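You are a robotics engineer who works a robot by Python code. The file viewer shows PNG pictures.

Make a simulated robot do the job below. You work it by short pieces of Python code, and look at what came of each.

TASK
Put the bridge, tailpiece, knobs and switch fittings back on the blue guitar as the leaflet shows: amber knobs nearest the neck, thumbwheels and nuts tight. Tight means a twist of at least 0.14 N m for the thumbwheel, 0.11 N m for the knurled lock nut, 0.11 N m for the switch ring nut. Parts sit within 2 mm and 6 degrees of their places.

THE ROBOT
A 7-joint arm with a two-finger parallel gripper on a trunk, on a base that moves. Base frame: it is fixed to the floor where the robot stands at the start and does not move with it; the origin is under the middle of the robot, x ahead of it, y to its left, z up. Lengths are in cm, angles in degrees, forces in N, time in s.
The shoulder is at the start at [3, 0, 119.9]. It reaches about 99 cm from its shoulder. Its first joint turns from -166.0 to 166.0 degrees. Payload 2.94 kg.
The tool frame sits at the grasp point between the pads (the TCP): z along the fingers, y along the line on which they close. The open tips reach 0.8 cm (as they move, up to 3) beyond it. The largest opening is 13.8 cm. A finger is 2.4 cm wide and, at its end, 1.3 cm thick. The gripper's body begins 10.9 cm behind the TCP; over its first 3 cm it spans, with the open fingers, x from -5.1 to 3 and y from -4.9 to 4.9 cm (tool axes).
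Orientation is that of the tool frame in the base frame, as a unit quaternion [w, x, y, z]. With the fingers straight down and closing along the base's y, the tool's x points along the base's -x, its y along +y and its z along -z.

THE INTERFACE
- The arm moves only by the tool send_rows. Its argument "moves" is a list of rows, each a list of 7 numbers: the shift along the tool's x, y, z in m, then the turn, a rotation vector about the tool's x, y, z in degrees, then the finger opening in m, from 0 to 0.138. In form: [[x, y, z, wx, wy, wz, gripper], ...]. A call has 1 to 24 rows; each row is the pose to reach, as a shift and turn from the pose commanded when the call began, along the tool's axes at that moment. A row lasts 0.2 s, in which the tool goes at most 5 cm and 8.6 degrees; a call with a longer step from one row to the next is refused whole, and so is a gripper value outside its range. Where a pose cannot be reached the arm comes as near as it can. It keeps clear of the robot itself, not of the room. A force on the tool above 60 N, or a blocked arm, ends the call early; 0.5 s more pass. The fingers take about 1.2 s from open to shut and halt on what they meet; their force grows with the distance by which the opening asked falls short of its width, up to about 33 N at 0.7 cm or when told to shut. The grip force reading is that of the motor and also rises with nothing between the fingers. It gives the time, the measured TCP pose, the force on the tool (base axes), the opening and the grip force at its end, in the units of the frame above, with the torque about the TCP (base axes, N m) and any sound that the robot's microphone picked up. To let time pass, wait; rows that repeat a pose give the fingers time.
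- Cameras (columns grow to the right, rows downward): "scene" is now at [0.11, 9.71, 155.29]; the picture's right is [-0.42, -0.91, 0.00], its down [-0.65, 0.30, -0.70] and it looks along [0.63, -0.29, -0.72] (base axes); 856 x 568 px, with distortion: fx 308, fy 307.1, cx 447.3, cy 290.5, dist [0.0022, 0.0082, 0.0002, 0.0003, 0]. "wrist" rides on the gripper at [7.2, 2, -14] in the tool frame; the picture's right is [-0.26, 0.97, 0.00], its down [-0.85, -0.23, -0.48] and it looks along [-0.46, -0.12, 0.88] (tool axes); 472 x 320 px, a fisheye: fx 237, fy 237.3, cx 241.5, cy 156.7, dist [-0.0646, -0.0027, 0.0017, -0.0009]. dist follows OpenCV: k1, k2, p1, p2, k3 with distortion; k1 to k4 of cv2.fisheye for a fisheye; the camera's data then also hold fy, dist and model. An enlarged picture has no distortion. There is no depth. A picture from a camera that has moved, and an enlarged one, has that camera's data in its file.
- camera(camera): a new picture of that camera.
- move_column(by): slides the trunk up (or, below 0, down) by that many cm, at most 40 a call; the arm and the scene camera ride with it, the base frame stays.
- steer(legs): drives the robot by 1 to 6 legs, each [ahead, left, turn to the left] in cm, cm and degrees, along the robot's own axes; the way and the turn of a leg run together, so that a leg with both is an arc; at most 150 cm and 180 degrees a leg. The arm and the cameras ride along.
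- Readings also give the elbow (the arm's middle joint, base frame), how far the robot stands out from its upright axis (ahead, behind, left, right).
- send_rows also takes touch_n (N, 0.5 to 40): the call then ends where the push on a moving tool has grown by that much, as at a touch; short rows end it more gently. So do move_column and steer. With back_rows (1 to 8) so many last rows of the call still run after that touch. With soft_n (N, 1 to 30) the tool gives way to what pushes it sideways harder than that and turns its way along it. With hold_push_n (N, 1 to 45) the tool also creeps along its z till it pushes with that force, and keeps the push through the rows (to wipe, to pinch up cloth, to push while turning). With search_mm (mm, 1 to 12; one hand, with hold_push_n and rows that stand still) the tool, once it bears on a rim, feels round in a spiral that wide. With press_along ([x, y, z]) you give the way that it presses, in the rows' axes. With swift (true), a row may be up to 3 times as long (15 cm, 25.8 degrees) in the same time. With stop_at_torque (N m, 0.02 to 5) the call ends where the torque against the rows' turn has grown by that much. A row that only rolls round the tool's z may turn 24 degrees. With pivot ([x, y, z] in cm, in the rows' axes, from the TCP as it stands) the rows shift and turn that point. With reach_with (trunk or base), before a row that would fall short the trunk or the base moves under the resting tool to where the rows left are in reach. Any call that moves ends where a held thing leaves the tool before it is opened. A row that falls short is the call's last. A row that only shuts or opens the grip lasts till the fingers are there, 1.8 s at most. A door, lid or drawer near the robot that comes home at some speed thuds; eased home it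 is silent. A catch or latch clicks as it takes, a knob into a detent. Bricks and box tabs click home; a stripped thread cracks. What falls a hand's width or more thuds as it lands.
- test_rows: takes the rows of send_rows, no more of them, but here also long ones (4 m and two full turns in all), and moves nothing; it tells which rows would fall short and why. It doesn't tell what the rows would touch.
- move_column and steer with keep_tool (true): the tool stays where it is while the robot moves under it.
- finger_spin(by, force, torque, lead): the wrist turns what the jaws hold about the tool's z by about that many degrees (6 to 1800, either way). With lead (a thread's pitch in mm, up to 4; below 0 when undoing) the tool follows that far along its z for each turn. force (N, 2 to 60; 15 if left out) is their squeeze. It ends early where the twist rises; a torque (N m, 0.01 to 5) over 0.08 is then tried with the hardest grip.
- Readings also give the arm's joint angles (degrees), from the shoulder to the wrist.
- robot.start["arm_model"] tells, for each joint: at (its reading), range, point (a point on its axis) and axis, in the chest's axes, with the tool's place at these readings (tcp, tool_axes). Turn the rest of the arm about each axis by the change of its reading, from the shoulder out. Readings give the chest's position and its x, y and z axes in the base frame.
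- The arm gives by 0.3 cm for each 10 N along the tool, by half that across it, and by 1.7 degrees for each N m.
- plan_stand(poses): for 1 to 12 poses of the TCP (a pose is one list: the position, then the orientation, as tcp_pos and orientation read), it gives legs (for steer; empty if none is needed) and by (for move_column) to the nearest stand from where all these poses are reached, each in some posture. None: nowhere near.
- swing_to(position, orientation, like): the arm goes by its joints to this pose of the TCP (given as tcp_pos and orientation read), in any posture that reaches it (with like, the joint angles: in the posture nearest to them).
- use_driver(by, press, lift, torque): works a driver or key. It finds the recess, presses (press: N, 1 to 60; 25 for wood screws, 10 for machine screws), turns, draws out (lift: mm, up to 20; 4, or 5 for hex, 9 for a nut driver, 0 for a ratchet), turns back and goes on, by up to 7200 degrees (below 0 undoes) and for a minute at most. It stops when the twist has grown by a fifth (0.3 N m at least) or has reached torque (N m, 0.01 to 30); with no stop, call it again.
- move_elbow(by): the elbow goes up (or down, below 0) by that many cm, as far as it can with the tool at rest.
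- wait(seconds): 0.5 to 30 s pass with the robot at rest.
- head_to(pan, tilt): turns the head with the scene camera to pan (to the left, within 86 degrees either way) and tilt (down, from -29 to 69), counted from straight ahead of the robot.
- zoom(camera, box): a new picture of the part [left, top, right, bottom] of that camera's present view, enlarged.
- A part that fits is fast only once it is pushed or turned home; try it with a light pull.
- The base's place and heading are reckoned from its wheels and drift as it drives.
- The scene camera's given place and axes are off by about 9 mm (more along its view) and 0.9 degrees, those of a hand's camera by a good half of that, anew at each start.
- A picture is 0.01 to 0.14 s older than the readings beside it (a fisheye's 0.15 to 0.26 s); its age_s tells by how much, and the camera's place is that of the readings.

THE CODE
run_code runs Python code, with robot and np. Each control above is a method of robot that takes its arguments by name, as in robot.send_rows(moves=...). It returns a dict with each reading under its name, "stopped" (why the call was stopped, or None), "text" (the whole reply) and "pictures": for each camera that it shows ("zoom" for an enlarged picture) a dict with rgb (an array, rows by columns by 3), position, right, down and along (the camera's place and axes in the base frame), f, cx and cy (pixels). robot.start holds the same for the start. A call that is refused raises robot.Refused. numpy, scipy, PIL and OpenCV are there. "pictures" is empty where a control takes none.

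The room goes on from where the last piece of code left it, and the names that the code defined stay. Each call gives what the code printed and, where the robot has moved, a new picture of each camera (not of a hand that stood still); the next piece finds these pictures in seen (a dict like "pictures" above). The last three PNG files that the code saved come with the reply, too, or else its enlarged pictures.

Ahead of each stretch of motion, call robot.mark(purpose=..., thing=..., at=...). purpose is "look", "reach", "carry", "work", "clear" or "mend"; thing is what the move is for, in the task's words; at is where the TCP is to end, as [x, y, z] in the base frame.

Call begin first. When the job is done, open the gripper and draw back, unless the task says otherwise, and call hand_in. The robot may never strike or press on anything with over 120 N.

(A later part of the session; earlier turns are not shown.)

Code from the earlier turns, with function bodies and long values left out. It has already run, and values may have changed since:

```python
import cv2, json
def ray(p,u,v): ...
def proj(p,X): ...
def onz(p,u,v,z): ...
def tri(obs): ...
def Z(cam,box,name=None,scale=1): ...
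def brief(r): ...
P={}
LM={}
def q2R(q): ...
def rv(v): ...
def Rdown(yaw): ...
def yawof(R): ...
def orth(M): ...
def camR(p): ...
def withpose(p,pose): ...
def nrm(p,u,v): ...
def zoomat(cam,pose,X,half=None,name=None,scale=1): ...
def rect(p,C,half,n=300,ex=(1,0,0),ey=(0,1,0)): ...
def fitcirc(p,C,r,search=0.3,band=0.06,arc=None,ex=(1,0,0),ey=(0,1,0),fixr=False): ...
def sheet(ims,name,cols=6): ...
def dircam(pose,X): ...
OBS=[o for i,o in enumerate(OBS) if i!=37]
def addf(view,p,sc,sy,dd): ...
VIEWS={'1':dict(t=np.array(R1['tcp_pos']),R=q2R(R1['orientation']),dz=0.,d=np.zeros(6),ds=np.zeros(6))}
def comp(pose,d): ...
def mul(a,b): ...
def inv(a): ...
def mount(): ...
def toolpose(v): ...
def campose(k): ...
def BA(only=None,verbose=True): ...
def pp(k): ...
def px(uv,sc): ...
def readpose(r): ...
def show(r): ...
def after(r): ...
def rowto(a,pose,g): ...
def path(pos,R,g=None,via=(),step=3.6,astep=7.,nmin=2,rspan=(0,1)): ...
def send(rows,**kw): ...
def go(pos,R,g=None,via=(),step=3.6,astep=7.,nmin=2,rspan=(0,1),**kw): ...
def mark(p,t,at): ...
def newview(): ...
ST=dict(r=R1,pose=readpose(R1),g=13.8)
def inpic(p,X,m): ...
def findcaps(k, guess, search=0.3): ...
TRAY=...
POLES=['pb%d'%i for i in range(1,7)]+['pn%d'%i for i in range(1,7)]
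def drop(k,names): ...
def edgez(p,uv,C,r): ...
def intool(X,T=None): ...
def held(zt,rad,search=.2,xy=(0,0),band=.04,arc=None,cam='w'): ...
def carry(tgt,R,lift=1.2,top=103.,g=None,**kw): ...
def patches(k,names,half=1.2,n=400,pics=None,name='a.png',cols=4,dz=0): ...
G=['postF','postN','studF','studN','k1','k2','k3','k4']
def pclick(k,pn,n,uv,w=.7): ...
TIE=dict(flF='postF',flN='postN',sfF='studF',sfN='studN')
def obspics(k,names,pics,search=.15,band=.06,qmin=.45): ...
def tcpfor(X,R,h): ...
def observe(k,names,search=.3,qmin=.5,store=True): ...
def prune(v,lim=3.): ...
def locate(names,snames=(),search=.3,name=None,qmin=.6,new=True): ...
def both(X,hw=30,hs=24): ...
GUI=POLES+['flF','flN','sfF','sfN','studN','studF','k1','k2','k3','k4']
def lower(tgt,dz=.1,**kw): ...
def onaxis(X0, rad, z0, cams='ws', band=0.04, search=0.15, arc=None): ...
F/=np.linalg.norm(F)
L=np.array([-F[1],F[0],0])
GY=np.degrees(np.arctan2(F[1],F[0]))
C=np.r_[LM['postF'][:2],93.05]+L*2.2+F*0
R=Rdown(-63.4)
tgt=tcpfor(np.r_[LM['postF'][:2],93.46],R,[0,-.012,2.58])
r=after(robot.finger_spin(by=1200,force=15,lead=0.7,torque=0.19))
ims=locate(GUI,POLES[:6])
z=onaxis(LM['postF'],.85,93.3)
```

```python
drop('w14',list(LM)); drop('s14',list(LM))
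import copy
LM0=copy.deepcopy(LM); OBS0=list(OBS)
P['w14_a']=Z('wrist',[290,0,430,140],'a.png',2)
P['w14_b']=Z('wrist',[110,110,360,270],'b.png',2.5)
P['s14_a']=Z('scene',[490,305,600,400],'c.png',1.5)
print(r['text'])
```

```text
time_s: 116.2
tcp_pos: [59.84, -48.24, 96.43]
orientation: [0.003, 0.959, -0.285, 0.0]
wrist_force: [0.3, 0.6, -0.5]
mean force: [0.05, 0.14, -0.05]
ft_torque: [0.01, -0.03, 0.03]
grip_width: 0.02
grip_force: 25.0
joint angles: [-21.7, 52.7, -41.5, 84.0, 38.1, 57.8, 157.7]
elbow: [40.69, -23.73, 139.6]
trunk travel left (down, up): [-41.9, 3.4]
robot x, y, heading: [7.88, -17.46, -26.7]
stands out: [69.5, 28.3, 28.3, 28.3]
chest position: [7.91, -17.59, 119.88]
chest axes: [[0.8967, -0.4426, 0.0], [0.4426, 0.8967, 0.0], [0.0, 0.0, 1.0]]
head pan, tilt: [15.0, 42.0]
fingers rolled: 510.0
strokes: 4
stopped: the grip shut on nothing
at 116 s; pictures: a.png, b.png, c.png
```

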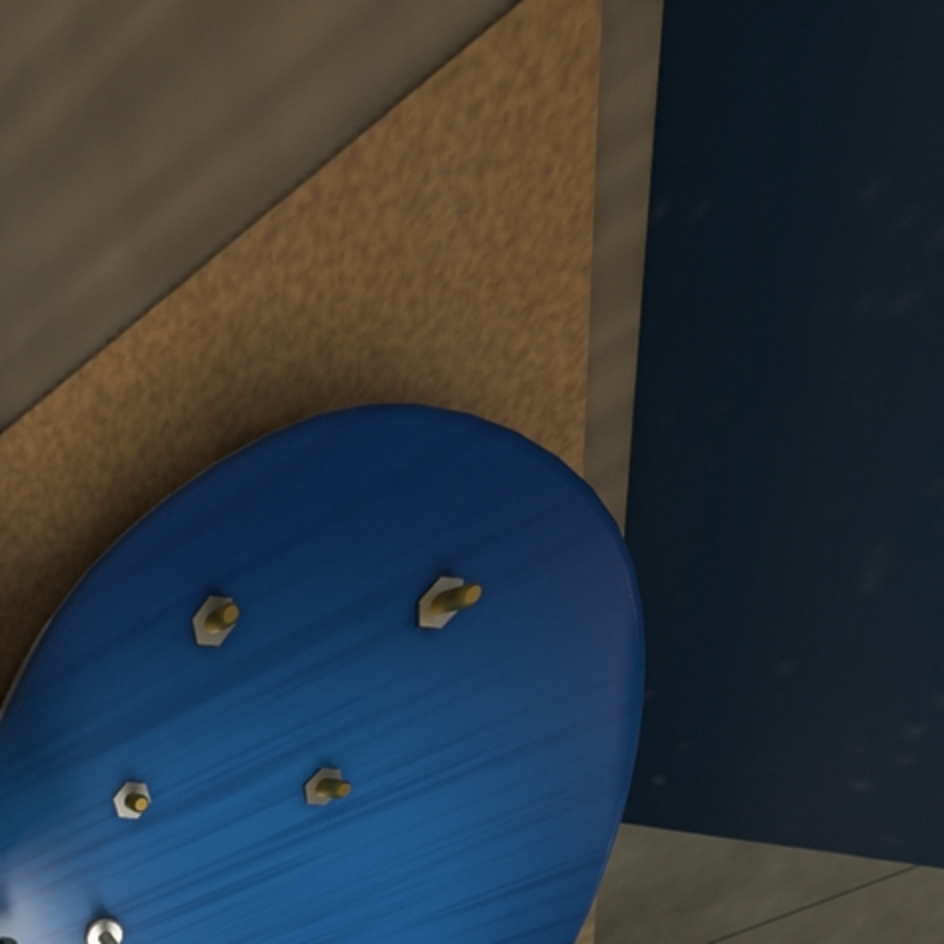

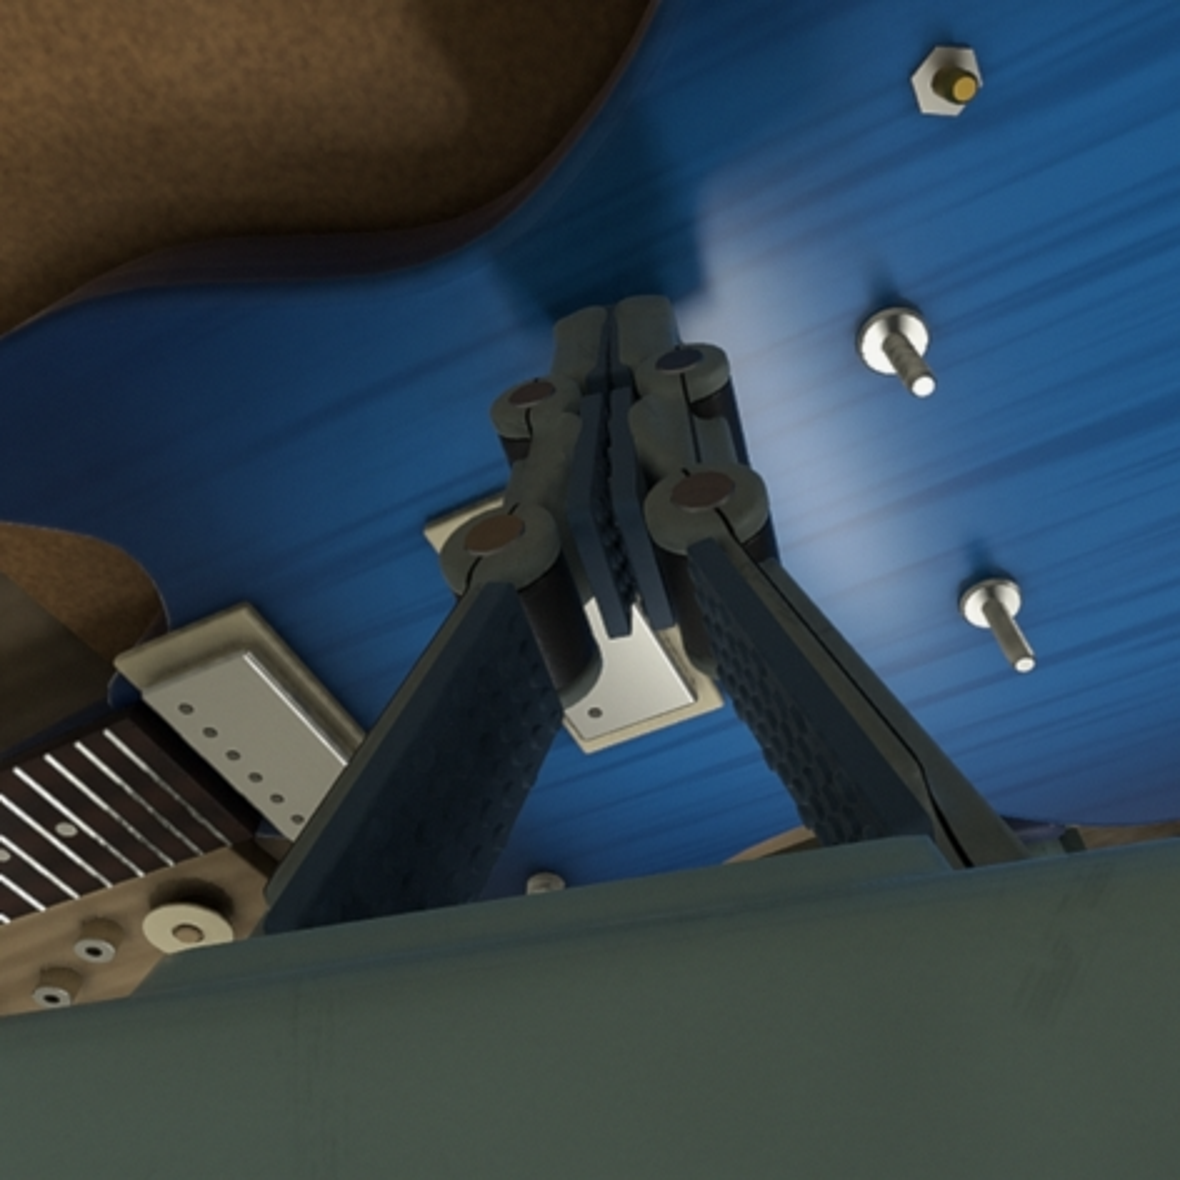

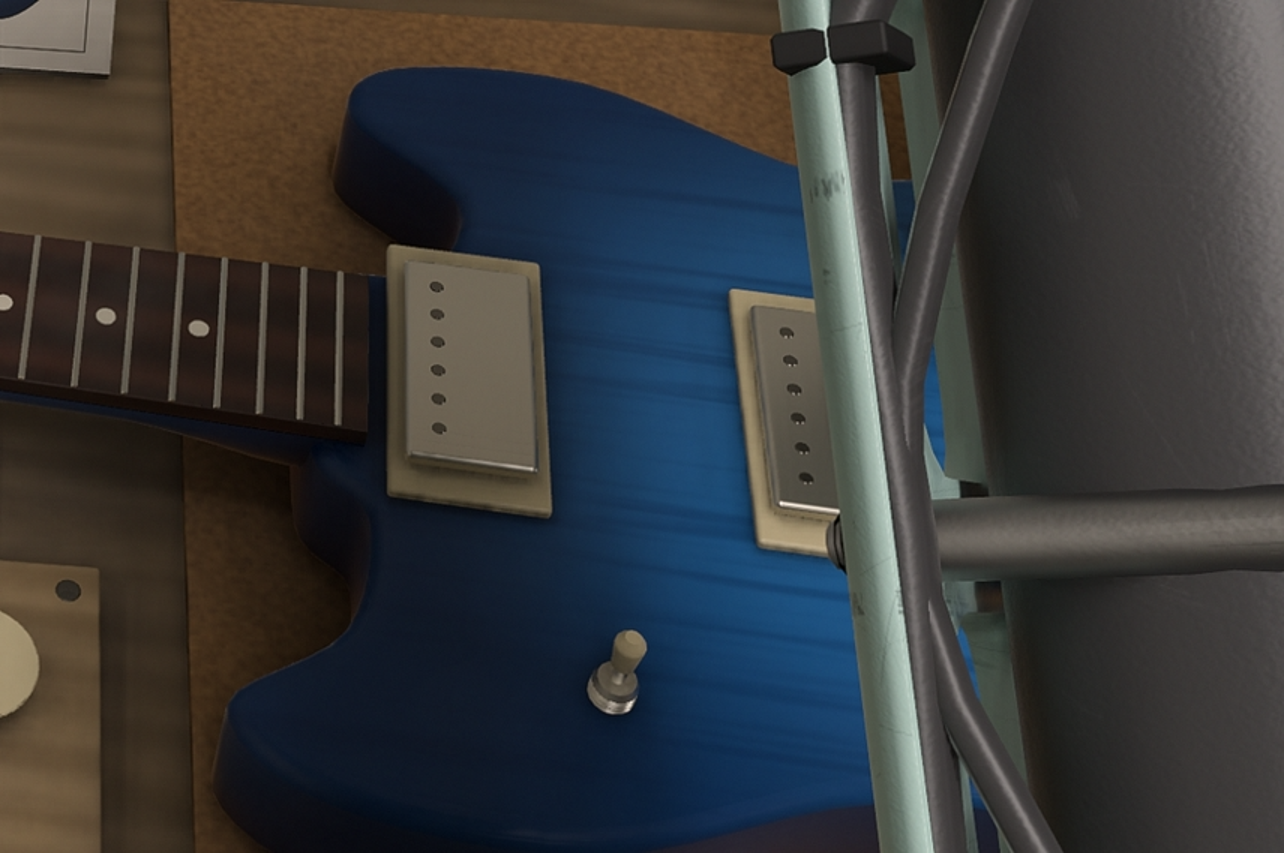

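```python
GNAMES=POLES+G+list(TIE)+['sw']
def rigid2(A,B):
    A=np.array(A)[:,:2];B=np.array(B)[:,:2];a=A-A.mean(0);b=B-B.mean(0)
    th=np.arctan2((a[:,0]*b[:,1]-a[:,1]*b[:,0]).sum(),(a*b).sum()); R=rv([0,0,np.degrees(th)])
    t=np.r_[B.mean(0),0]-R@np.r_[A.mean(0),0]; return (t,R),np.degrees(th),np.linalg.norm(A@R[:2,:2].T+t[:2]-B,axis=1)
ims=observe('s14',TRAY,.15,.6); prune('14')
ps=withpose(P['s14_a'],campose('s14'))
cs=dict(pn1=(439,428),pn6=(436,287),pb1=(806,478),pb6=(786,332),sw=(630,637))
Gs,th,e=rigid2([LM[n] for n in cs],[onz(ps,*px(uv,1.5),LM[n][2]) for n,uv in cs.items()]); print('scene',th,e,Gs[0]+Gs[1]@LM['postF'])
pa=withpose(P['w14_a'],campose('w14')); pb=withpose(P['w14_b'],campose('w14'))
cw=[('k4',pa,(230,611),2),('k2',pa,(473,594),2),('k1',pa,(344,789),2),('k3',pb,(964,89),2.5),('studF',pb,(923,385),2.5),('studN',pb,(1024,664),2.5),('pb1',pb,(595,712),2.5),('pn6',pb,(186,709),2.5),('pn1',pb,(297,819),2.5)]
Gw,th,e=rigid2([LM[c[0]] for c in cw],[onz(p,*px(uv,s),LM[n][2]) for n,p,uv,s in cw]); print('wrist',th,e,Gw[0]+Gw[1]@LM['postF'])
print('post in tool',intool(Gw[0]+Gw[1]@LM['postF']),'was',LM['postF'])
for l in (-20,0,10,20,30,50,80):
    X=(LM['postF']+LM['postN'])/2+L*l; print(l,Gs[0]+Gs[1]@X-X)
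for k in ('10','11','12','13'): print(k,VIEWS[k]['d'],VIEWS[k]['ds'])
```

```text
scene -4.599561722385602 [0.018 0.023 0.028 0.016 0.042] [ 57.017 -47.299  94.266]
wrist -4.537993326170983 [0.15  0.14  0.086 0.053 0.024 0.063 0.076 0.159 0.171] [ 57.028 -47.266  94.266]
post in tool [-2.892  0.707  2.163] was [ 59.243 -47.724  94.266]
-20 [-3.645  1.231  0.   ]
0 [-2.128  0.707  0.   ]
10 [-1.369  0.444  0.   ]
20 [-0.611  0.182  0.   ]
30 [ 0.148 -0.08   0.   ]
50 [ 1.665 -0.604  0.   ]
80 [ 3.94  -1.391  0.   ]
10 [ 0.126 -0.023  0.074 -0.033 -0.018 -0.039] [-0.001 -0.    -0.003  0.     0.002 -0.001]
11 [-0.05  -0.1    0.036  0.074  0.077  0.053] [0. 0. 0. 0. 0. 0.]
12 [-0.035  0.013  0.021 -0.027 -0.073 -0.06 ] [ 0.002  0.004 -0.004  0.005 -0.001  0.005]
13 [-0.007  0.005  0.157  0.042  0.066 -0.007] [0. 0. 0. 0. 0. 0.]
at 116 s; pictures: 256_zoom.png, 257_zoom.png, 258_zoom.png
```

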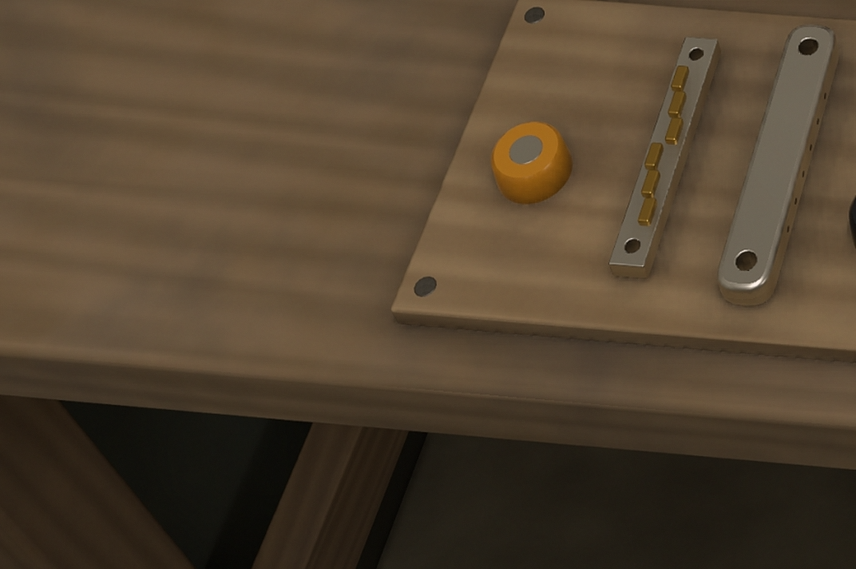

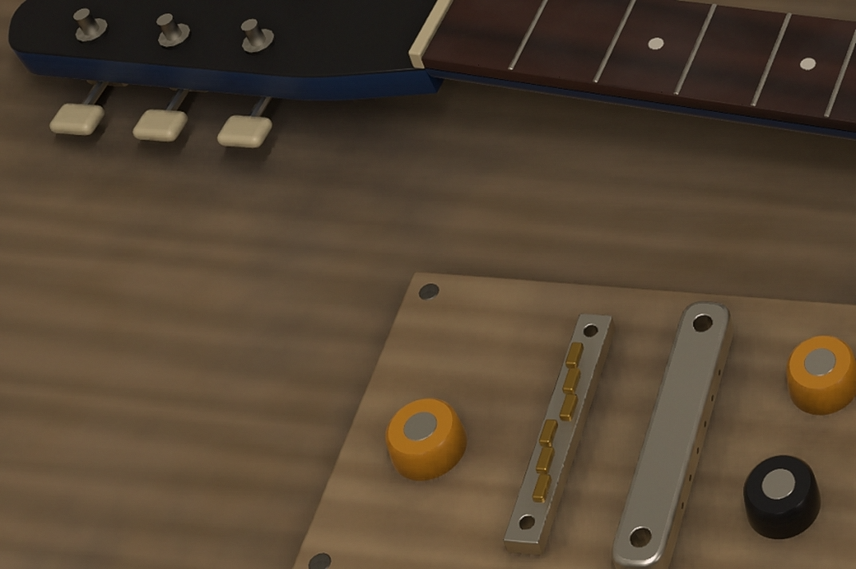

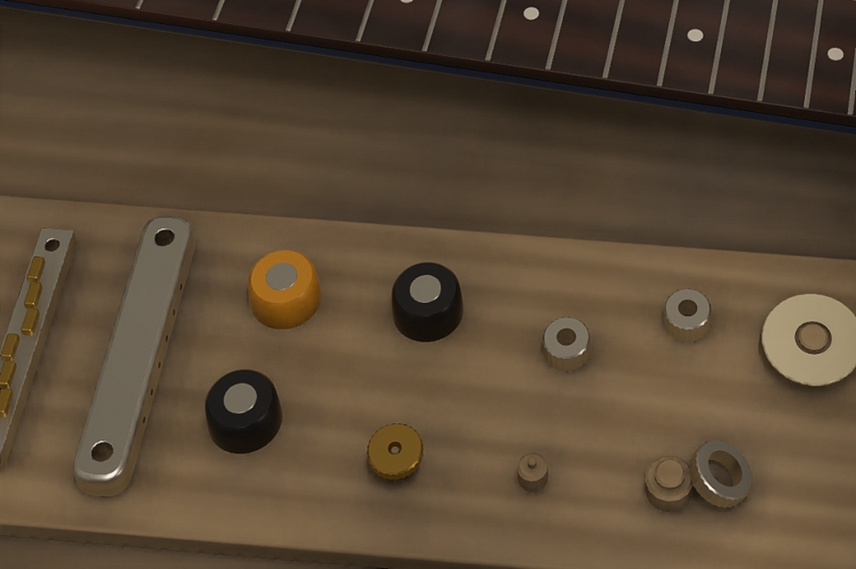

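```python
src=open('lib2.py').read()
src=src.replace("+list(FP.values()); vs=list(VIEWS)","+list(FP.values())+EP[:-1]; vs=[v for v in VIEWS if VIEWS[v].get('use',True)]")
src=src.replace("X=np.array([LM[o[1]] for o in O]+","ep=[epose(e) for e in EP]\n        X=np.array([LM[o[1]] for o in O]+")
src=src.replace("        d=np.einsum(","        for j,(t_,R_) in enumerate(ep[:-1]): X[oe==j]=X[oe==j]@R_.T+t_\n        d=np.einsum(")
src=src.replace("    x0=np.concatenate(blocks)","    oe=np.array([VIEWS[o[0][1:]].get('ep',len(EP)-1) if o[1] in GNAMES else -1 for o in O]+[-1]*len(FO))\n    x0=np.concatenate(blocks)")
src+='''
GC=np.array([55.,-46,0])
def epose(e): R=rv([0,0,e[2]]); return (GC+np.r_[e[:2],0]-R@GC,R)
def eparam(T): return np.r_[(T[0]+T[1]@GC-GC)[:2],np.degrees(np.arctan2(T[1][1,0],T[1][0,0]))]
def guitar_moved(Gm):
    for v in VIEWS:
        if v!=ST['v']: VIEWS[v].setdefault('ep',len(EP)-1)
    for e in EP: e[:]=eparam(mul(epose(e),inv(Gm)))
    EP.append(np.zeros(3))
    for n in GNAMES: LM[n][:]=Gm[0]+Gm[1]@LM[n]
def gaxes():
    global F,L,GY
    F=LM['postF']-LM['postN'];F[2]=0;F/=np.linalg.norm(F);L=np.array([-F[1],F[0],0]); GY=np.degrees(np.arctan2(F[1],F[0]))
'''
open('lib2.py','w').write(src); EP=[np.zeros(3)]; exec(src)
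guitar_moved(Gw)
ims=observe('s14',POLES,.2,.6)+observe('w14',POLES+['nutA','nutB'],.25,.6)
for n,p,uv,s in cw[:6]:
    C=onz(p,*px(uv,s),LM[n][2]); pz=zoomat('wrist',campose('w14'),C,30)
    X,rad,q,vis=fitcirc(pz,C,.2,search=.03,band=.035); ims.append((n+' %.3f %.2f'%(rad,q),vis)); OBS.append(('w14',n,dircam(campose('w14'),X),.7))
for v_ in ('4','8','9','11','13'): VIEWS[v_]['use']=False
BA(); gaxes(); print(EP,GY)
for n in G+['sw','flF','pb1']: print(n,LM[n],'F %.3f L %.3f'%((LM[n]-LM['postN'])@F,(LM[n]-LM['postN'])@L))
sheet(ims,'a.png',8)
```

```text
chi2 93.7 dof 540  med err 0.0045 cm
worst [('w14', 'k4', np.float64(0.034), np.float64(2.6)), ('s1', 'scrFL', np.float64(0.036), np.float64(2.1)), ('s1', 'tip', np.float64(0.12), np.float64(1.6)), ('s14', 'pb1', np.float64(0.024), np.float64(1.5)), ('w10', 'flN', np.float64(0.028), np.float64(1.5)), ('w12', 'flN', np.float64(0.025), np.float64(1.3))]
mount [ 0.215 -0.015 -0.298  0.106 -0.102 -1.046] [0.036 0.018 0.103 0.051 0.063 0.055]
scene [ 0.531  0.913  0.249 -0.342  0.791 -0.64 ] [0.113 0.089 0.143 0.053 0.077 0.066]
5 [-0.068  0.018 -0.009  0.074 -0.075  0.142] [0. 0. 0. 0. 0. 0.]
6 [-0.04   0.028  0.001  0.041  0.03   0.062] [-0.003 -0.005 -0.003  0.002  0.003 -0.001]
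7 [ 0.031  0.008 -0.066 -0.02   0.034  0.041] [0. 0. 0. 0. 0. 0.]
10 [ 0.106 -0.016  0.102 -0.052 -0.008 -0.012] [-0.001 -0.    -0.004  0.     0.002 -0.   ]
12 [-0.054  0.02   0.049 -0.046 -0.063 -0.032] [ 0.002  0.004 -0.005  0.005 -0.001  0.005]
14 [-0.056 -0.014 -0.109 -0.035 -0.004  0.015] [-0.001 -0.001 -0.008 -0.006  0.001  0.002]
[array([ 2.116, -0.582,  4.53 ]), array([0., 0., 0.])] -21.301153644864765
postF [ 57.013 -47.306  94.288] F 7.406 L -0.000
postN [ 50.113 -44.616  94.296] F 0.000 L 0.000
studF [ 55.487 -52.282  95.194] F 7.792 L -5.190
studN [ 47.857 -49.316  95.194] F -0.394 L -5.198
k1 [ 54.184 -61.431  93.903] F 9.901 L -14.187
k2 [ 56.546 -66.419  93.903] F 13.915 L -17.977
k3 [ 58.931 -56.403  93.903] F 12.498 L -7.779
k4 [ 61.318 -61.434  93.877] F 16.549 L -11.599
sw [ 48.657 -32.327  95.372] F -5.821 L 10.920
flF [ 57.014 -47.309  92.867] F 7.408 L -0.002
pb1 [ 53.216 -39.921  93.575] F 1.185 L 5.502
at 116 s; pictures: a.png
```

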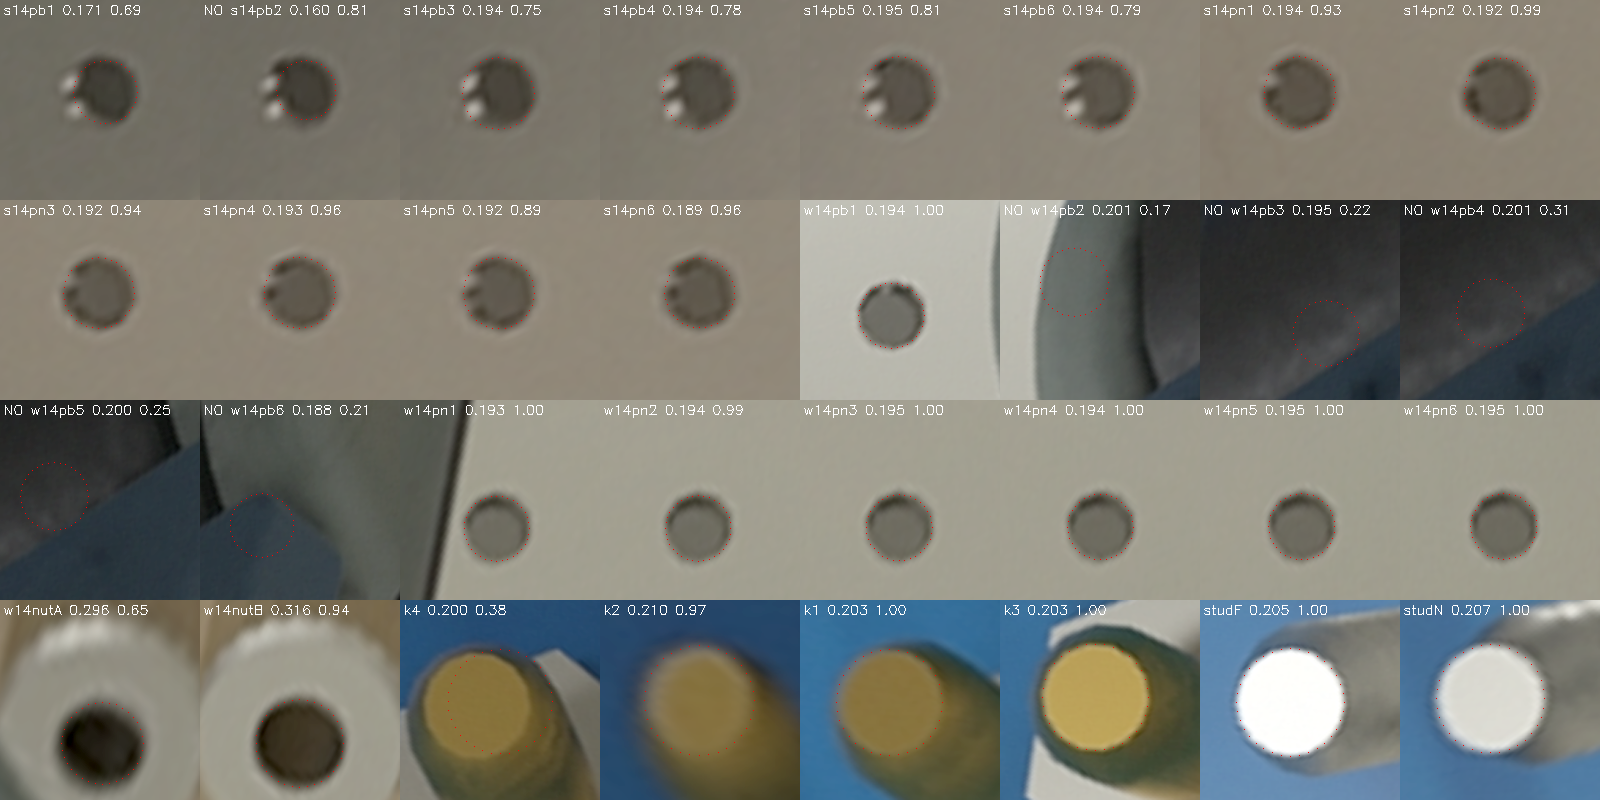

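```python
pz=zoomat('wrist',campose('w14'),LM['k4'],30); X,rad,q,vis=fitcirc(pz,LM['k4'],.2,search=.1,band=.035); print(rad,q)
drop('w14',['k4']); drop('s14',['pb1']); OBS.append(('w14','k4',dircam(campose('w14'),X),.7)); BA(verbose=False); gaxes()
print('k4',(LM['k4']-LM['postN'])@F,(LM['k4']-LM['postN'])@L,LM['k4'])
ST['pose']=toolpose('14'); ST['g']=0.0
tgt=np.r_[LM['postF'][:2],96.9]
mark('mend','thumbwheel',tgt)
try: r=carry(tgt,-67,lift=1.0,top=98.,g=2.4,astep=19)
except robot.Refused as e:
    print('refused',e)
ims=locate(GUI,POLES[:6])
z=onaxis(LM['postF'],.85,93.4)
both(LM['postF']);
```

```text
0.20080168568337584 1.0
k4 16.518996268205626 -11.58581789958998 [ 61.271 -61.411  93.89 ]
refused row 5 steps farther than a row can; nothing moved
view 15 n 12 rms 0.40 TOOL [ 59.79  -48.247  96.324] yaw 146.95 tilt [-0.101 -0.382] d [-0.05  -0.007 -0.106 -0.053  0.004  0.053]
w z 93.121 side [0.008 0.01 ] r 0.851 q 0.10
s z 93.407 side [0.047 0.043] r 0.846 q 0.01
at 116 s; pictures: scene, wrist, a.png, b.png
```

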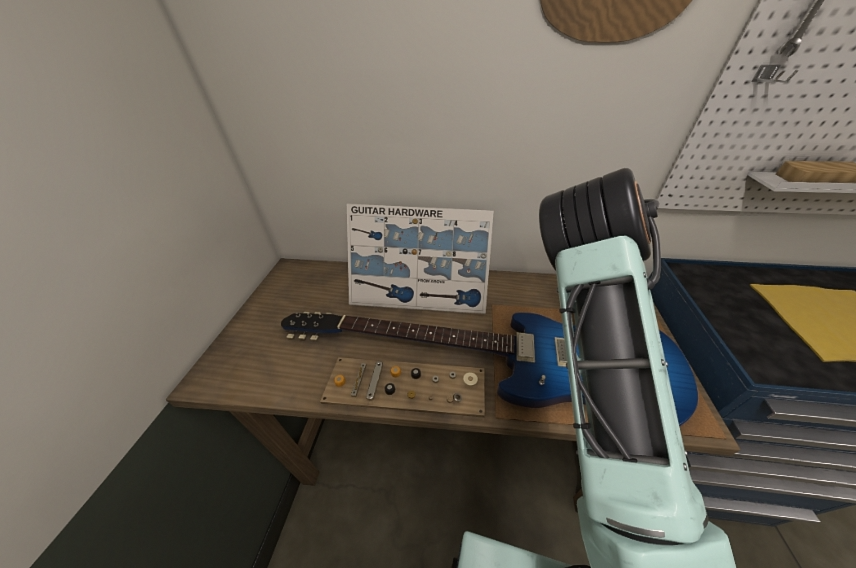

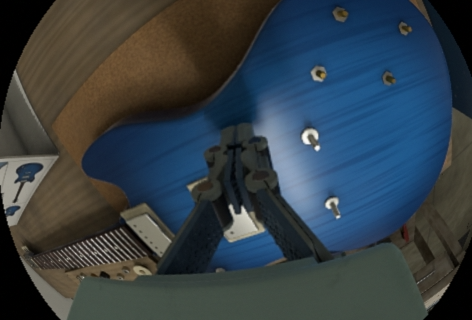

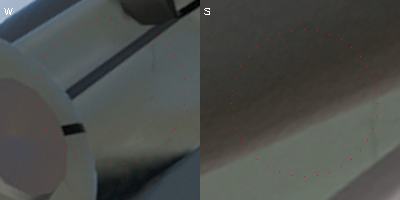

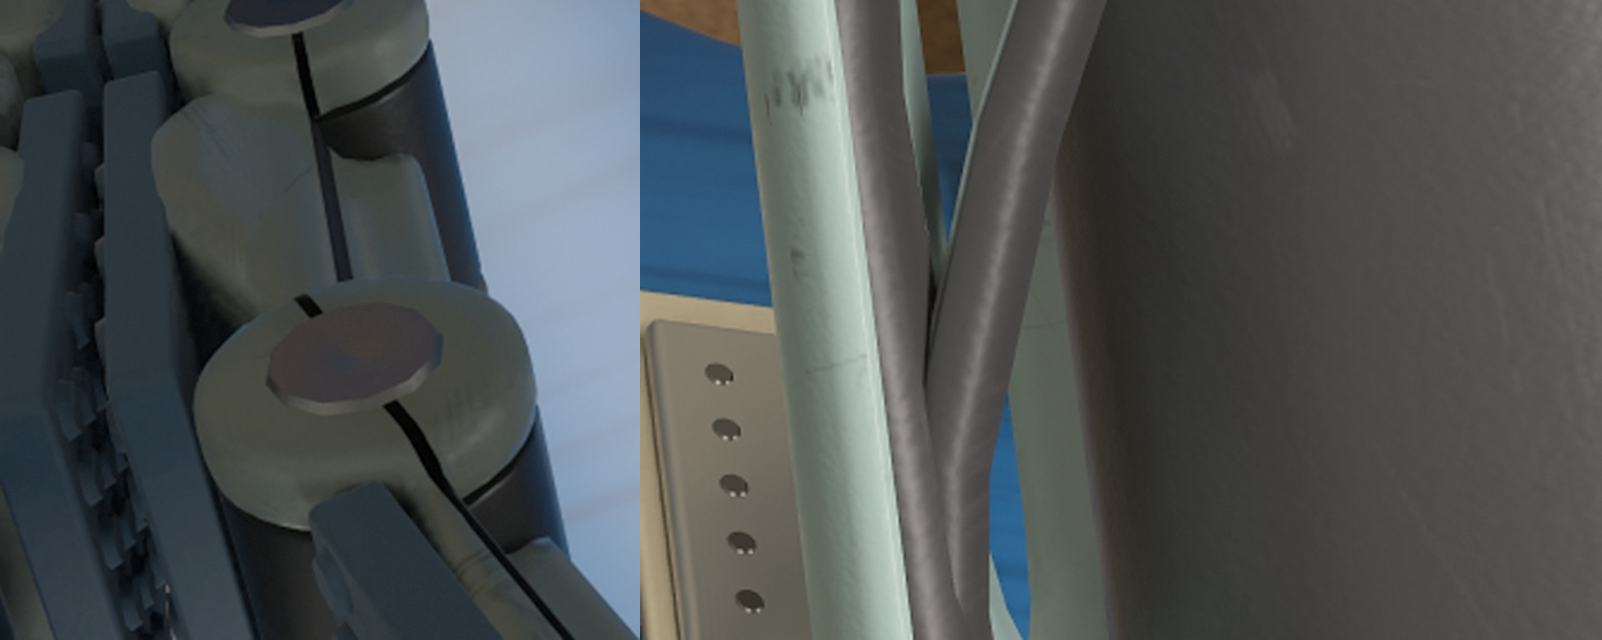

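```python
VIEWS['15']['use']=False
T=ST['pose']; R=Rdown(-67); ang=146.05
def Rz(a): return rv([0,0,a])
top=np.r_[tgt[:2],97.6]
rows=[rowto(T,(T[0]+[0,0,.6],T[1]),.8),rowto(T,(T[0]*.85+top*.15+[0,0,1.0],R@Rz(ang-4)),1.8),rowto(T,(T[0]*.4+top*.6+[0,0,.6],R@Rz(ang-12)),2.4),rowto(T,(top,R@Rz(ang-20)),2.4)]
for a in np.linspace(ang-20,10,6)[1:]: rows.append(rowto(T,(top,R@Rz(a)),2.4))
rows+=[rowto(T,(tgt+[0,0,.2],R@Rz(3)),2.4),rowto(T,(tgt,R),2.4)]
mark('mend','thumbwheel',tgt)
r=send(rows)
ims=locate(GUI,POLES[:6])
z=onaxis(LM['postF'],.85,93.4)
both(LM['postF']);
```

```text
t 118.9 stop None tcp [56.97, -47.3, 96.84] yaw -67.00 tilt [ 0.032 -0.159] F [0.6, -0.1, -0.7] T [-0.03, -0.02, -0.03] w 2.38 0.1 q [-1.4, 41.1, -9.2, 91.3, 8.1, 48.3, 29.7] chest 119.88
    {"joints allow a turn about the tool's z of": [180.0, -250.0]}
view 16 n 12 rms 0.33 TOOL [ 56.991 -47.363  96.925] yaw -67.07 tilt [ 0.058 -0.181] d [ 0.021 -0.063  0.085 -0.022 -0.025 -0.072]
w z 93.355 side [-0.004 -0.001] r 0.852 q 0.36
s z 93.289 side [0.006 0.005] r 0.873 q 0.69
at 119 s; pictures: scene, wrist, a.png, b.png
```

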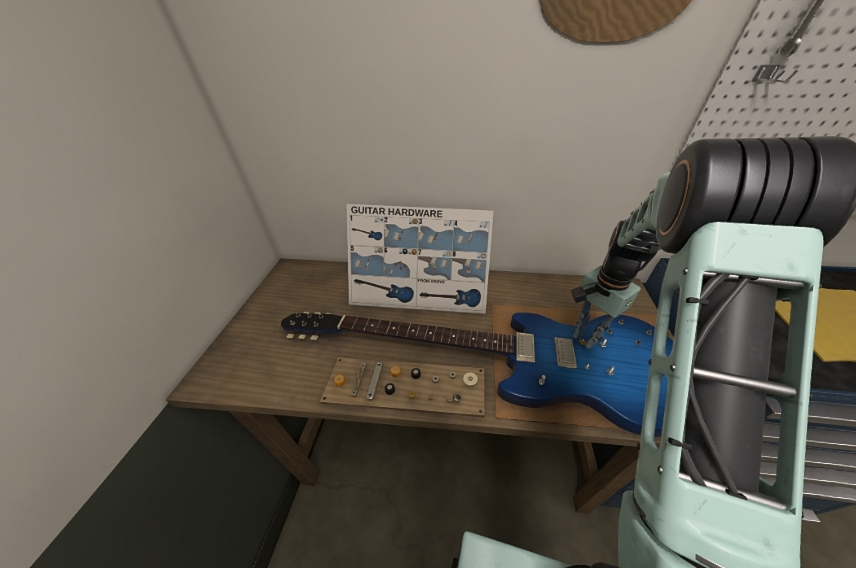

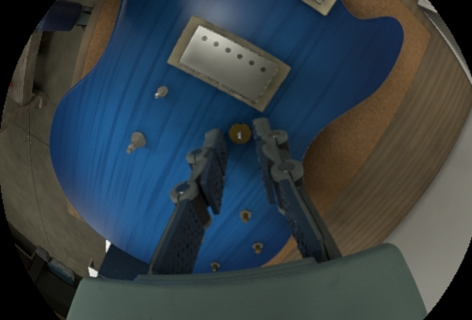

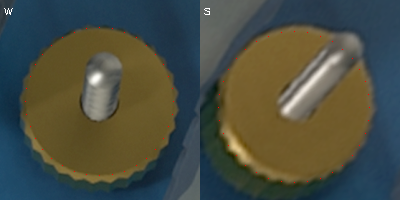

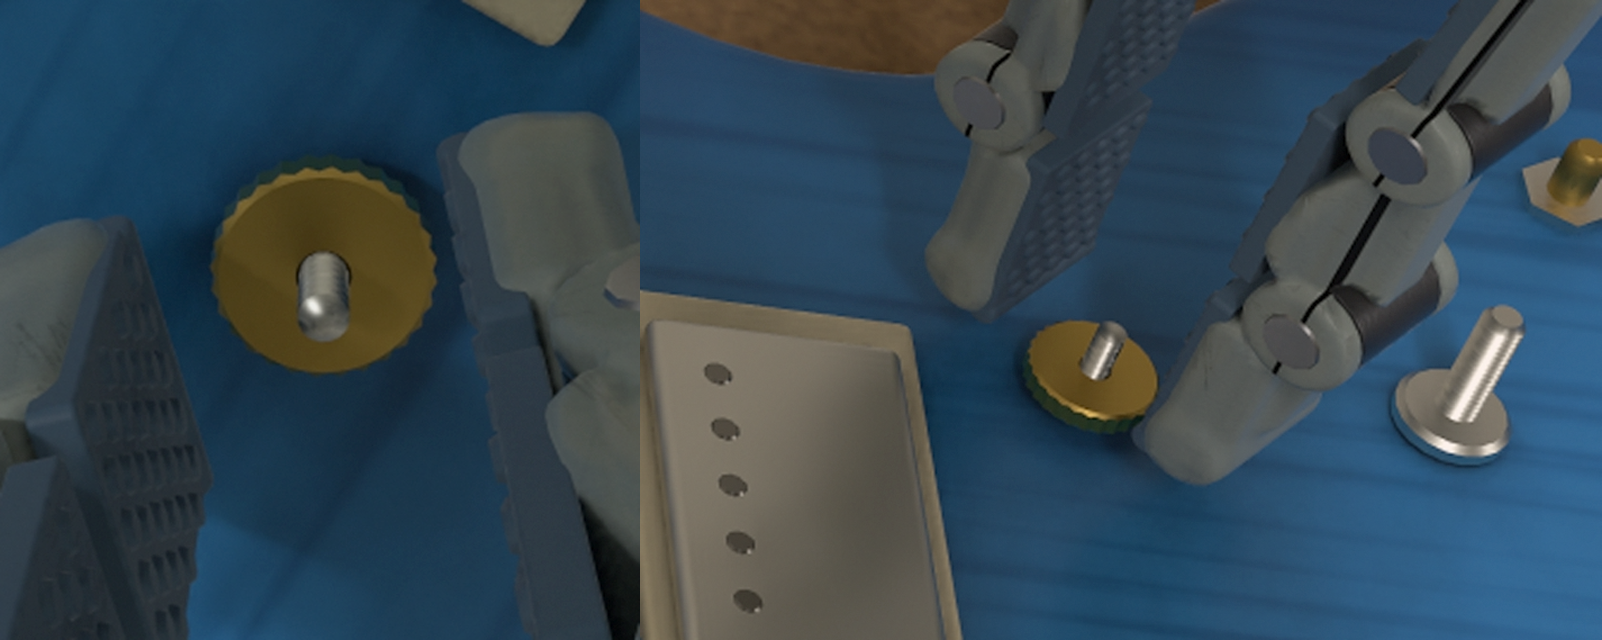

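```python
print('flange top'); onaxis(LM['postN'],.4,92.95,band=.025,search=.03,arc=[(50,310)])
print('wheel'); 
for z0 in (93.3,93.38): onaxis(LM['postF'],.83,z0,band=.025,search=.03,arc=[(20,75),(-75,-20),(150,210)])
ims=[]
for k in ('w16','s16'):
  for C,rs in ((np.r_[LM['postN'][:2],92.95],(.2,.4)),(np.r_[LM['postF'][:2],93.35],(.22,.83))):
    p=zoomat('wrist' if k[0]=='w' else 'scene',campose(k),C,25); im=rect(p,C,1.25,500); im=(255*(im/255.)**.6).astype('u1')
    for r_ in rs:
        for a in np.radians(np.arange(0,360,15)): cv2.circle(im,(int(round(249.5+r_*199.6*np.cos(a))),int(round(249.5+r_*199.6*np.sin(a)))),1,(255,0,0),-1)
    ims.append((k,im))
sheet(ims,'a.png',2)
```

```text
flange top
w z 92.982 side [-0.  0.] r 0.420 q 0.32
s z 92.991 side [-0.005 -0.004] r 0.420 q 0.69
wheel
w z 93.401 side [0.004 0.001] r 0.875 q 0.59
s z 93.357 side [0.004 0.004] r 0.824 q 1.00
w z 93.354 side [-0.005 -0.001] r 0.852 q 0.64
s z 93.356 side [0. 0.] r 0.824 q 1.00
at 119 s; pictures: a.png
```

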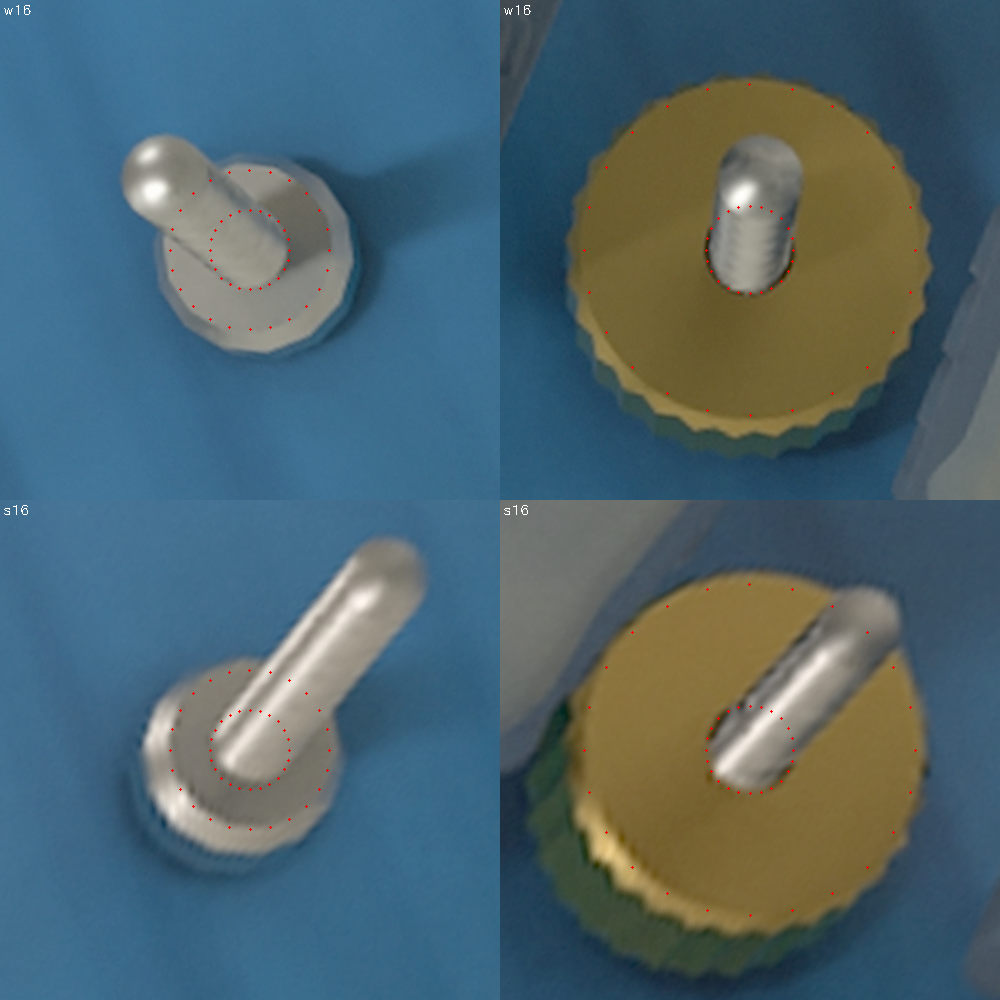

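```python
WT=93.385
R=Rdown(-80); ST['pose']=toolpose(ST['v'])
tgt=tcpfor(np.r_[LM['postF'][:2],WT],R,[0,-.012,2.42])
mark('mend','thumbwheel',tgt)
rows=path(tgt,R,2.4,astep=6); rows.append(rows[-1])
r=send(rows)
ims=locate(GUI); print(intool(np.r_[LM['postF'][:2],WT]))
r=after(robot.wait(seconds=.5))
ims=locate(GUI); print(intool(np.r_[LM['postF'][:2],WT]))
both(LM['postF']);
```

```text
t 119.8 stop None tcp [57.02, -47.35, 95.75] yaw -80.02 tilt [-0.161 -0.014] F [1.0, 0.2, 0.3] T [0.0, 0.0, -0.01] w 2.38 0.0 q [-3.5, 42.5, -12.2, 91.3, 11.0, 47.4, 40.7] chest 119.88
    {"joints allow a turn about the tool's z of": [160.0, -260.0]}
view 17 n 10 rms 1.03 TOOL [ 57.012 -47.237  95.857] yaw -79.58 tilt [-0.212 -0.037] d [-0.008  0.113  0.107 -0.021  0.051  0.443]
[-0.063 -0.015  2.472]
t 120.3 stop None tcp [57.03, -47.35, 95.75] yaw -80.02 tilt [-0.161 -0.014] F [0.0, 0.2, -0.4] T [-0.03, 0.0, 0.0] w 2.38 0.0 q [-3.5, 42.5, -12.2, 91.3, 11.0, 47.3, 40.7] chest 119.88
    {'mean force': [-0.06, -0.09, 0.09]}
view 18 n 12 rms 0.83 TOOL [ 57.055 -47.246  95.783] yaw -80.00 tilt [-0.083 -0.14 ] d [ 0.025  0.104  0.033 -0.126 -0.078  0.023]
[-0.041 -0.06   2.399]
at 120 s; pictures: scene, wrist, b.png
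```

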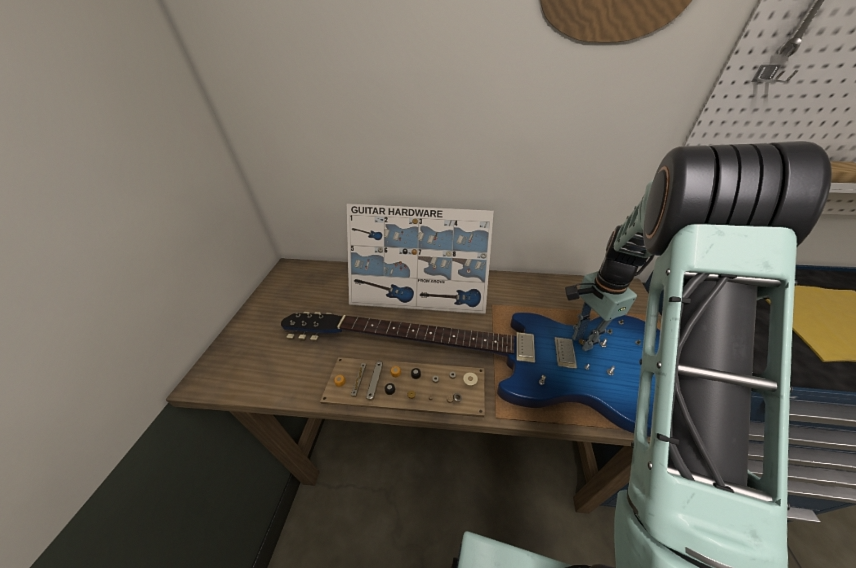

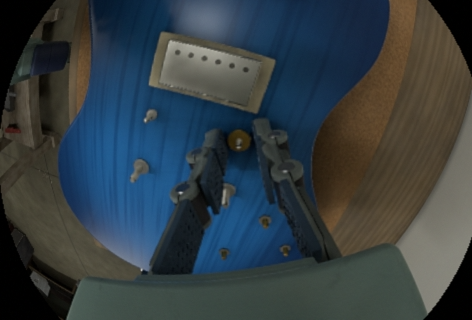

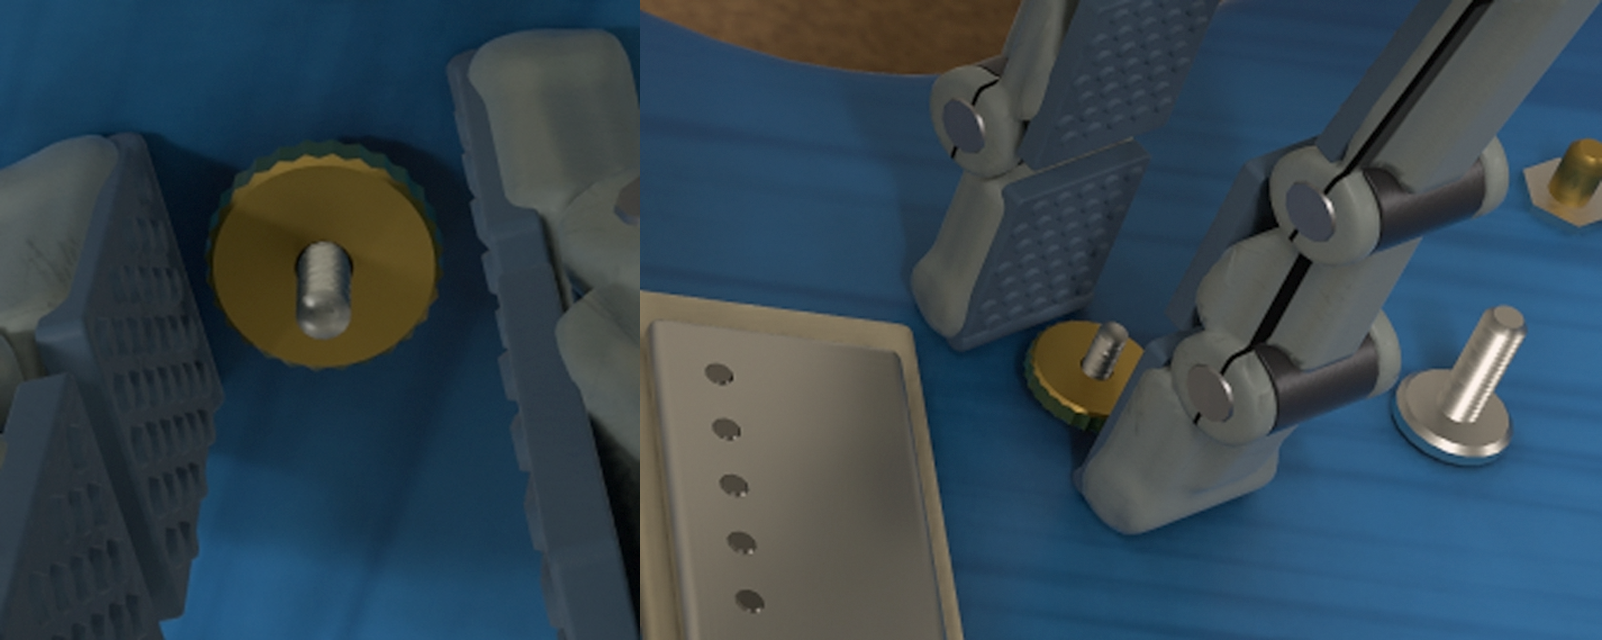

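```python
for v_ in ('16','17'): VIEWS[v_]['use']=False
for v_ in ('2','3','5','6','7'): VIEWS[v_]['sg']=2
def settle():
    r=robot.wait(seconds=.5); ST['r']=r; ST['pose']=readpose(r); print('settled F',r['mean force'],'T',r['ft_torque'],'w',r['grip_width'],r['grip_force'],{k:v for k,v in r.items() if k not in robot.start and k!='mean force'} or ''); return r
mark('work','thumbwheel',ST['pose'][0])
r=send([[-.0003,-.00045,0,0,0,0,.02],[-.0003,-.00045,0,0,0,0,.010]])
ims=locate(GUI); print(intool(np.r_[LM['postF'][:2],WT]))
if r['grip_width']>1.55 and np.linalg.norm(r['wrist_force'])<8:
    r=send([[0,0,0,0,0,1.2*i,.010] for i in range(1,25)],stop_at_torque=.17)
    settle(); ims=locate(GUI); print(intool(np.r_[LM['postF'][:2],WT]))
both(LM['postF']);
```

```text
t 121.1 stop None tcp [56.97, -47.35, 95.74] yaw -80.02 tilt [0. 0.] F [0.3, -0.8, -0.9] T [0.0, 0.01, 0.0] w 1.75 21.0 q [-3.5, 42.4, -12.2, 91.6, 11.0, 47.2, 40.6] chest 119.88
    {"joints allow a turn about the tool's z of": [160.0, -260.0]}
view 19 n 9 rms 0.81 TOOL [ 56.993 -47.246  95.779] yaw -79.93 tilt [ 0.039 -0.118] d [ 0.023  0.104  0.039 -0.118 -0.039  0.096]
[-0.053 -0.004  2.394]
t 126.3 stop stopped in row 16: the torque grew by the amount asked; the commanded pose is now the measured one tcp [56.98, -47.35, 95.8] yaw -97.29 tilt [0. 0.] F [0.0, 0.1, 0.0] T [-0.01, -0.03, -0.05] w 1.67 30.8 q [-6.2, 43.0, -16.2, 91.4, 14.9, 47.7, 55.1] chest 119.88
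    {"joints allow a turn about the tool's z of": [150.0, -280.0], 'stopped in row 16': 'the torque grew by the amount asked; the commanded pose is now the measured one'}
settled F [0.64, 0.04, -0.1] T [0.01, -0.02, -0.06] w 1.67 31.0 
view 20 n 11 rms 0.52 TOOL [ 57.015 -47.268  95.737] yaw -97.28 tilt [ 0.031 -0.029] d [ 0.035  0.082 -0.063 -0.029 -0.031  0.011]
[-0.036 -0.012  2.352]
at 127 s; pictures: scene, wrist, b.png
```

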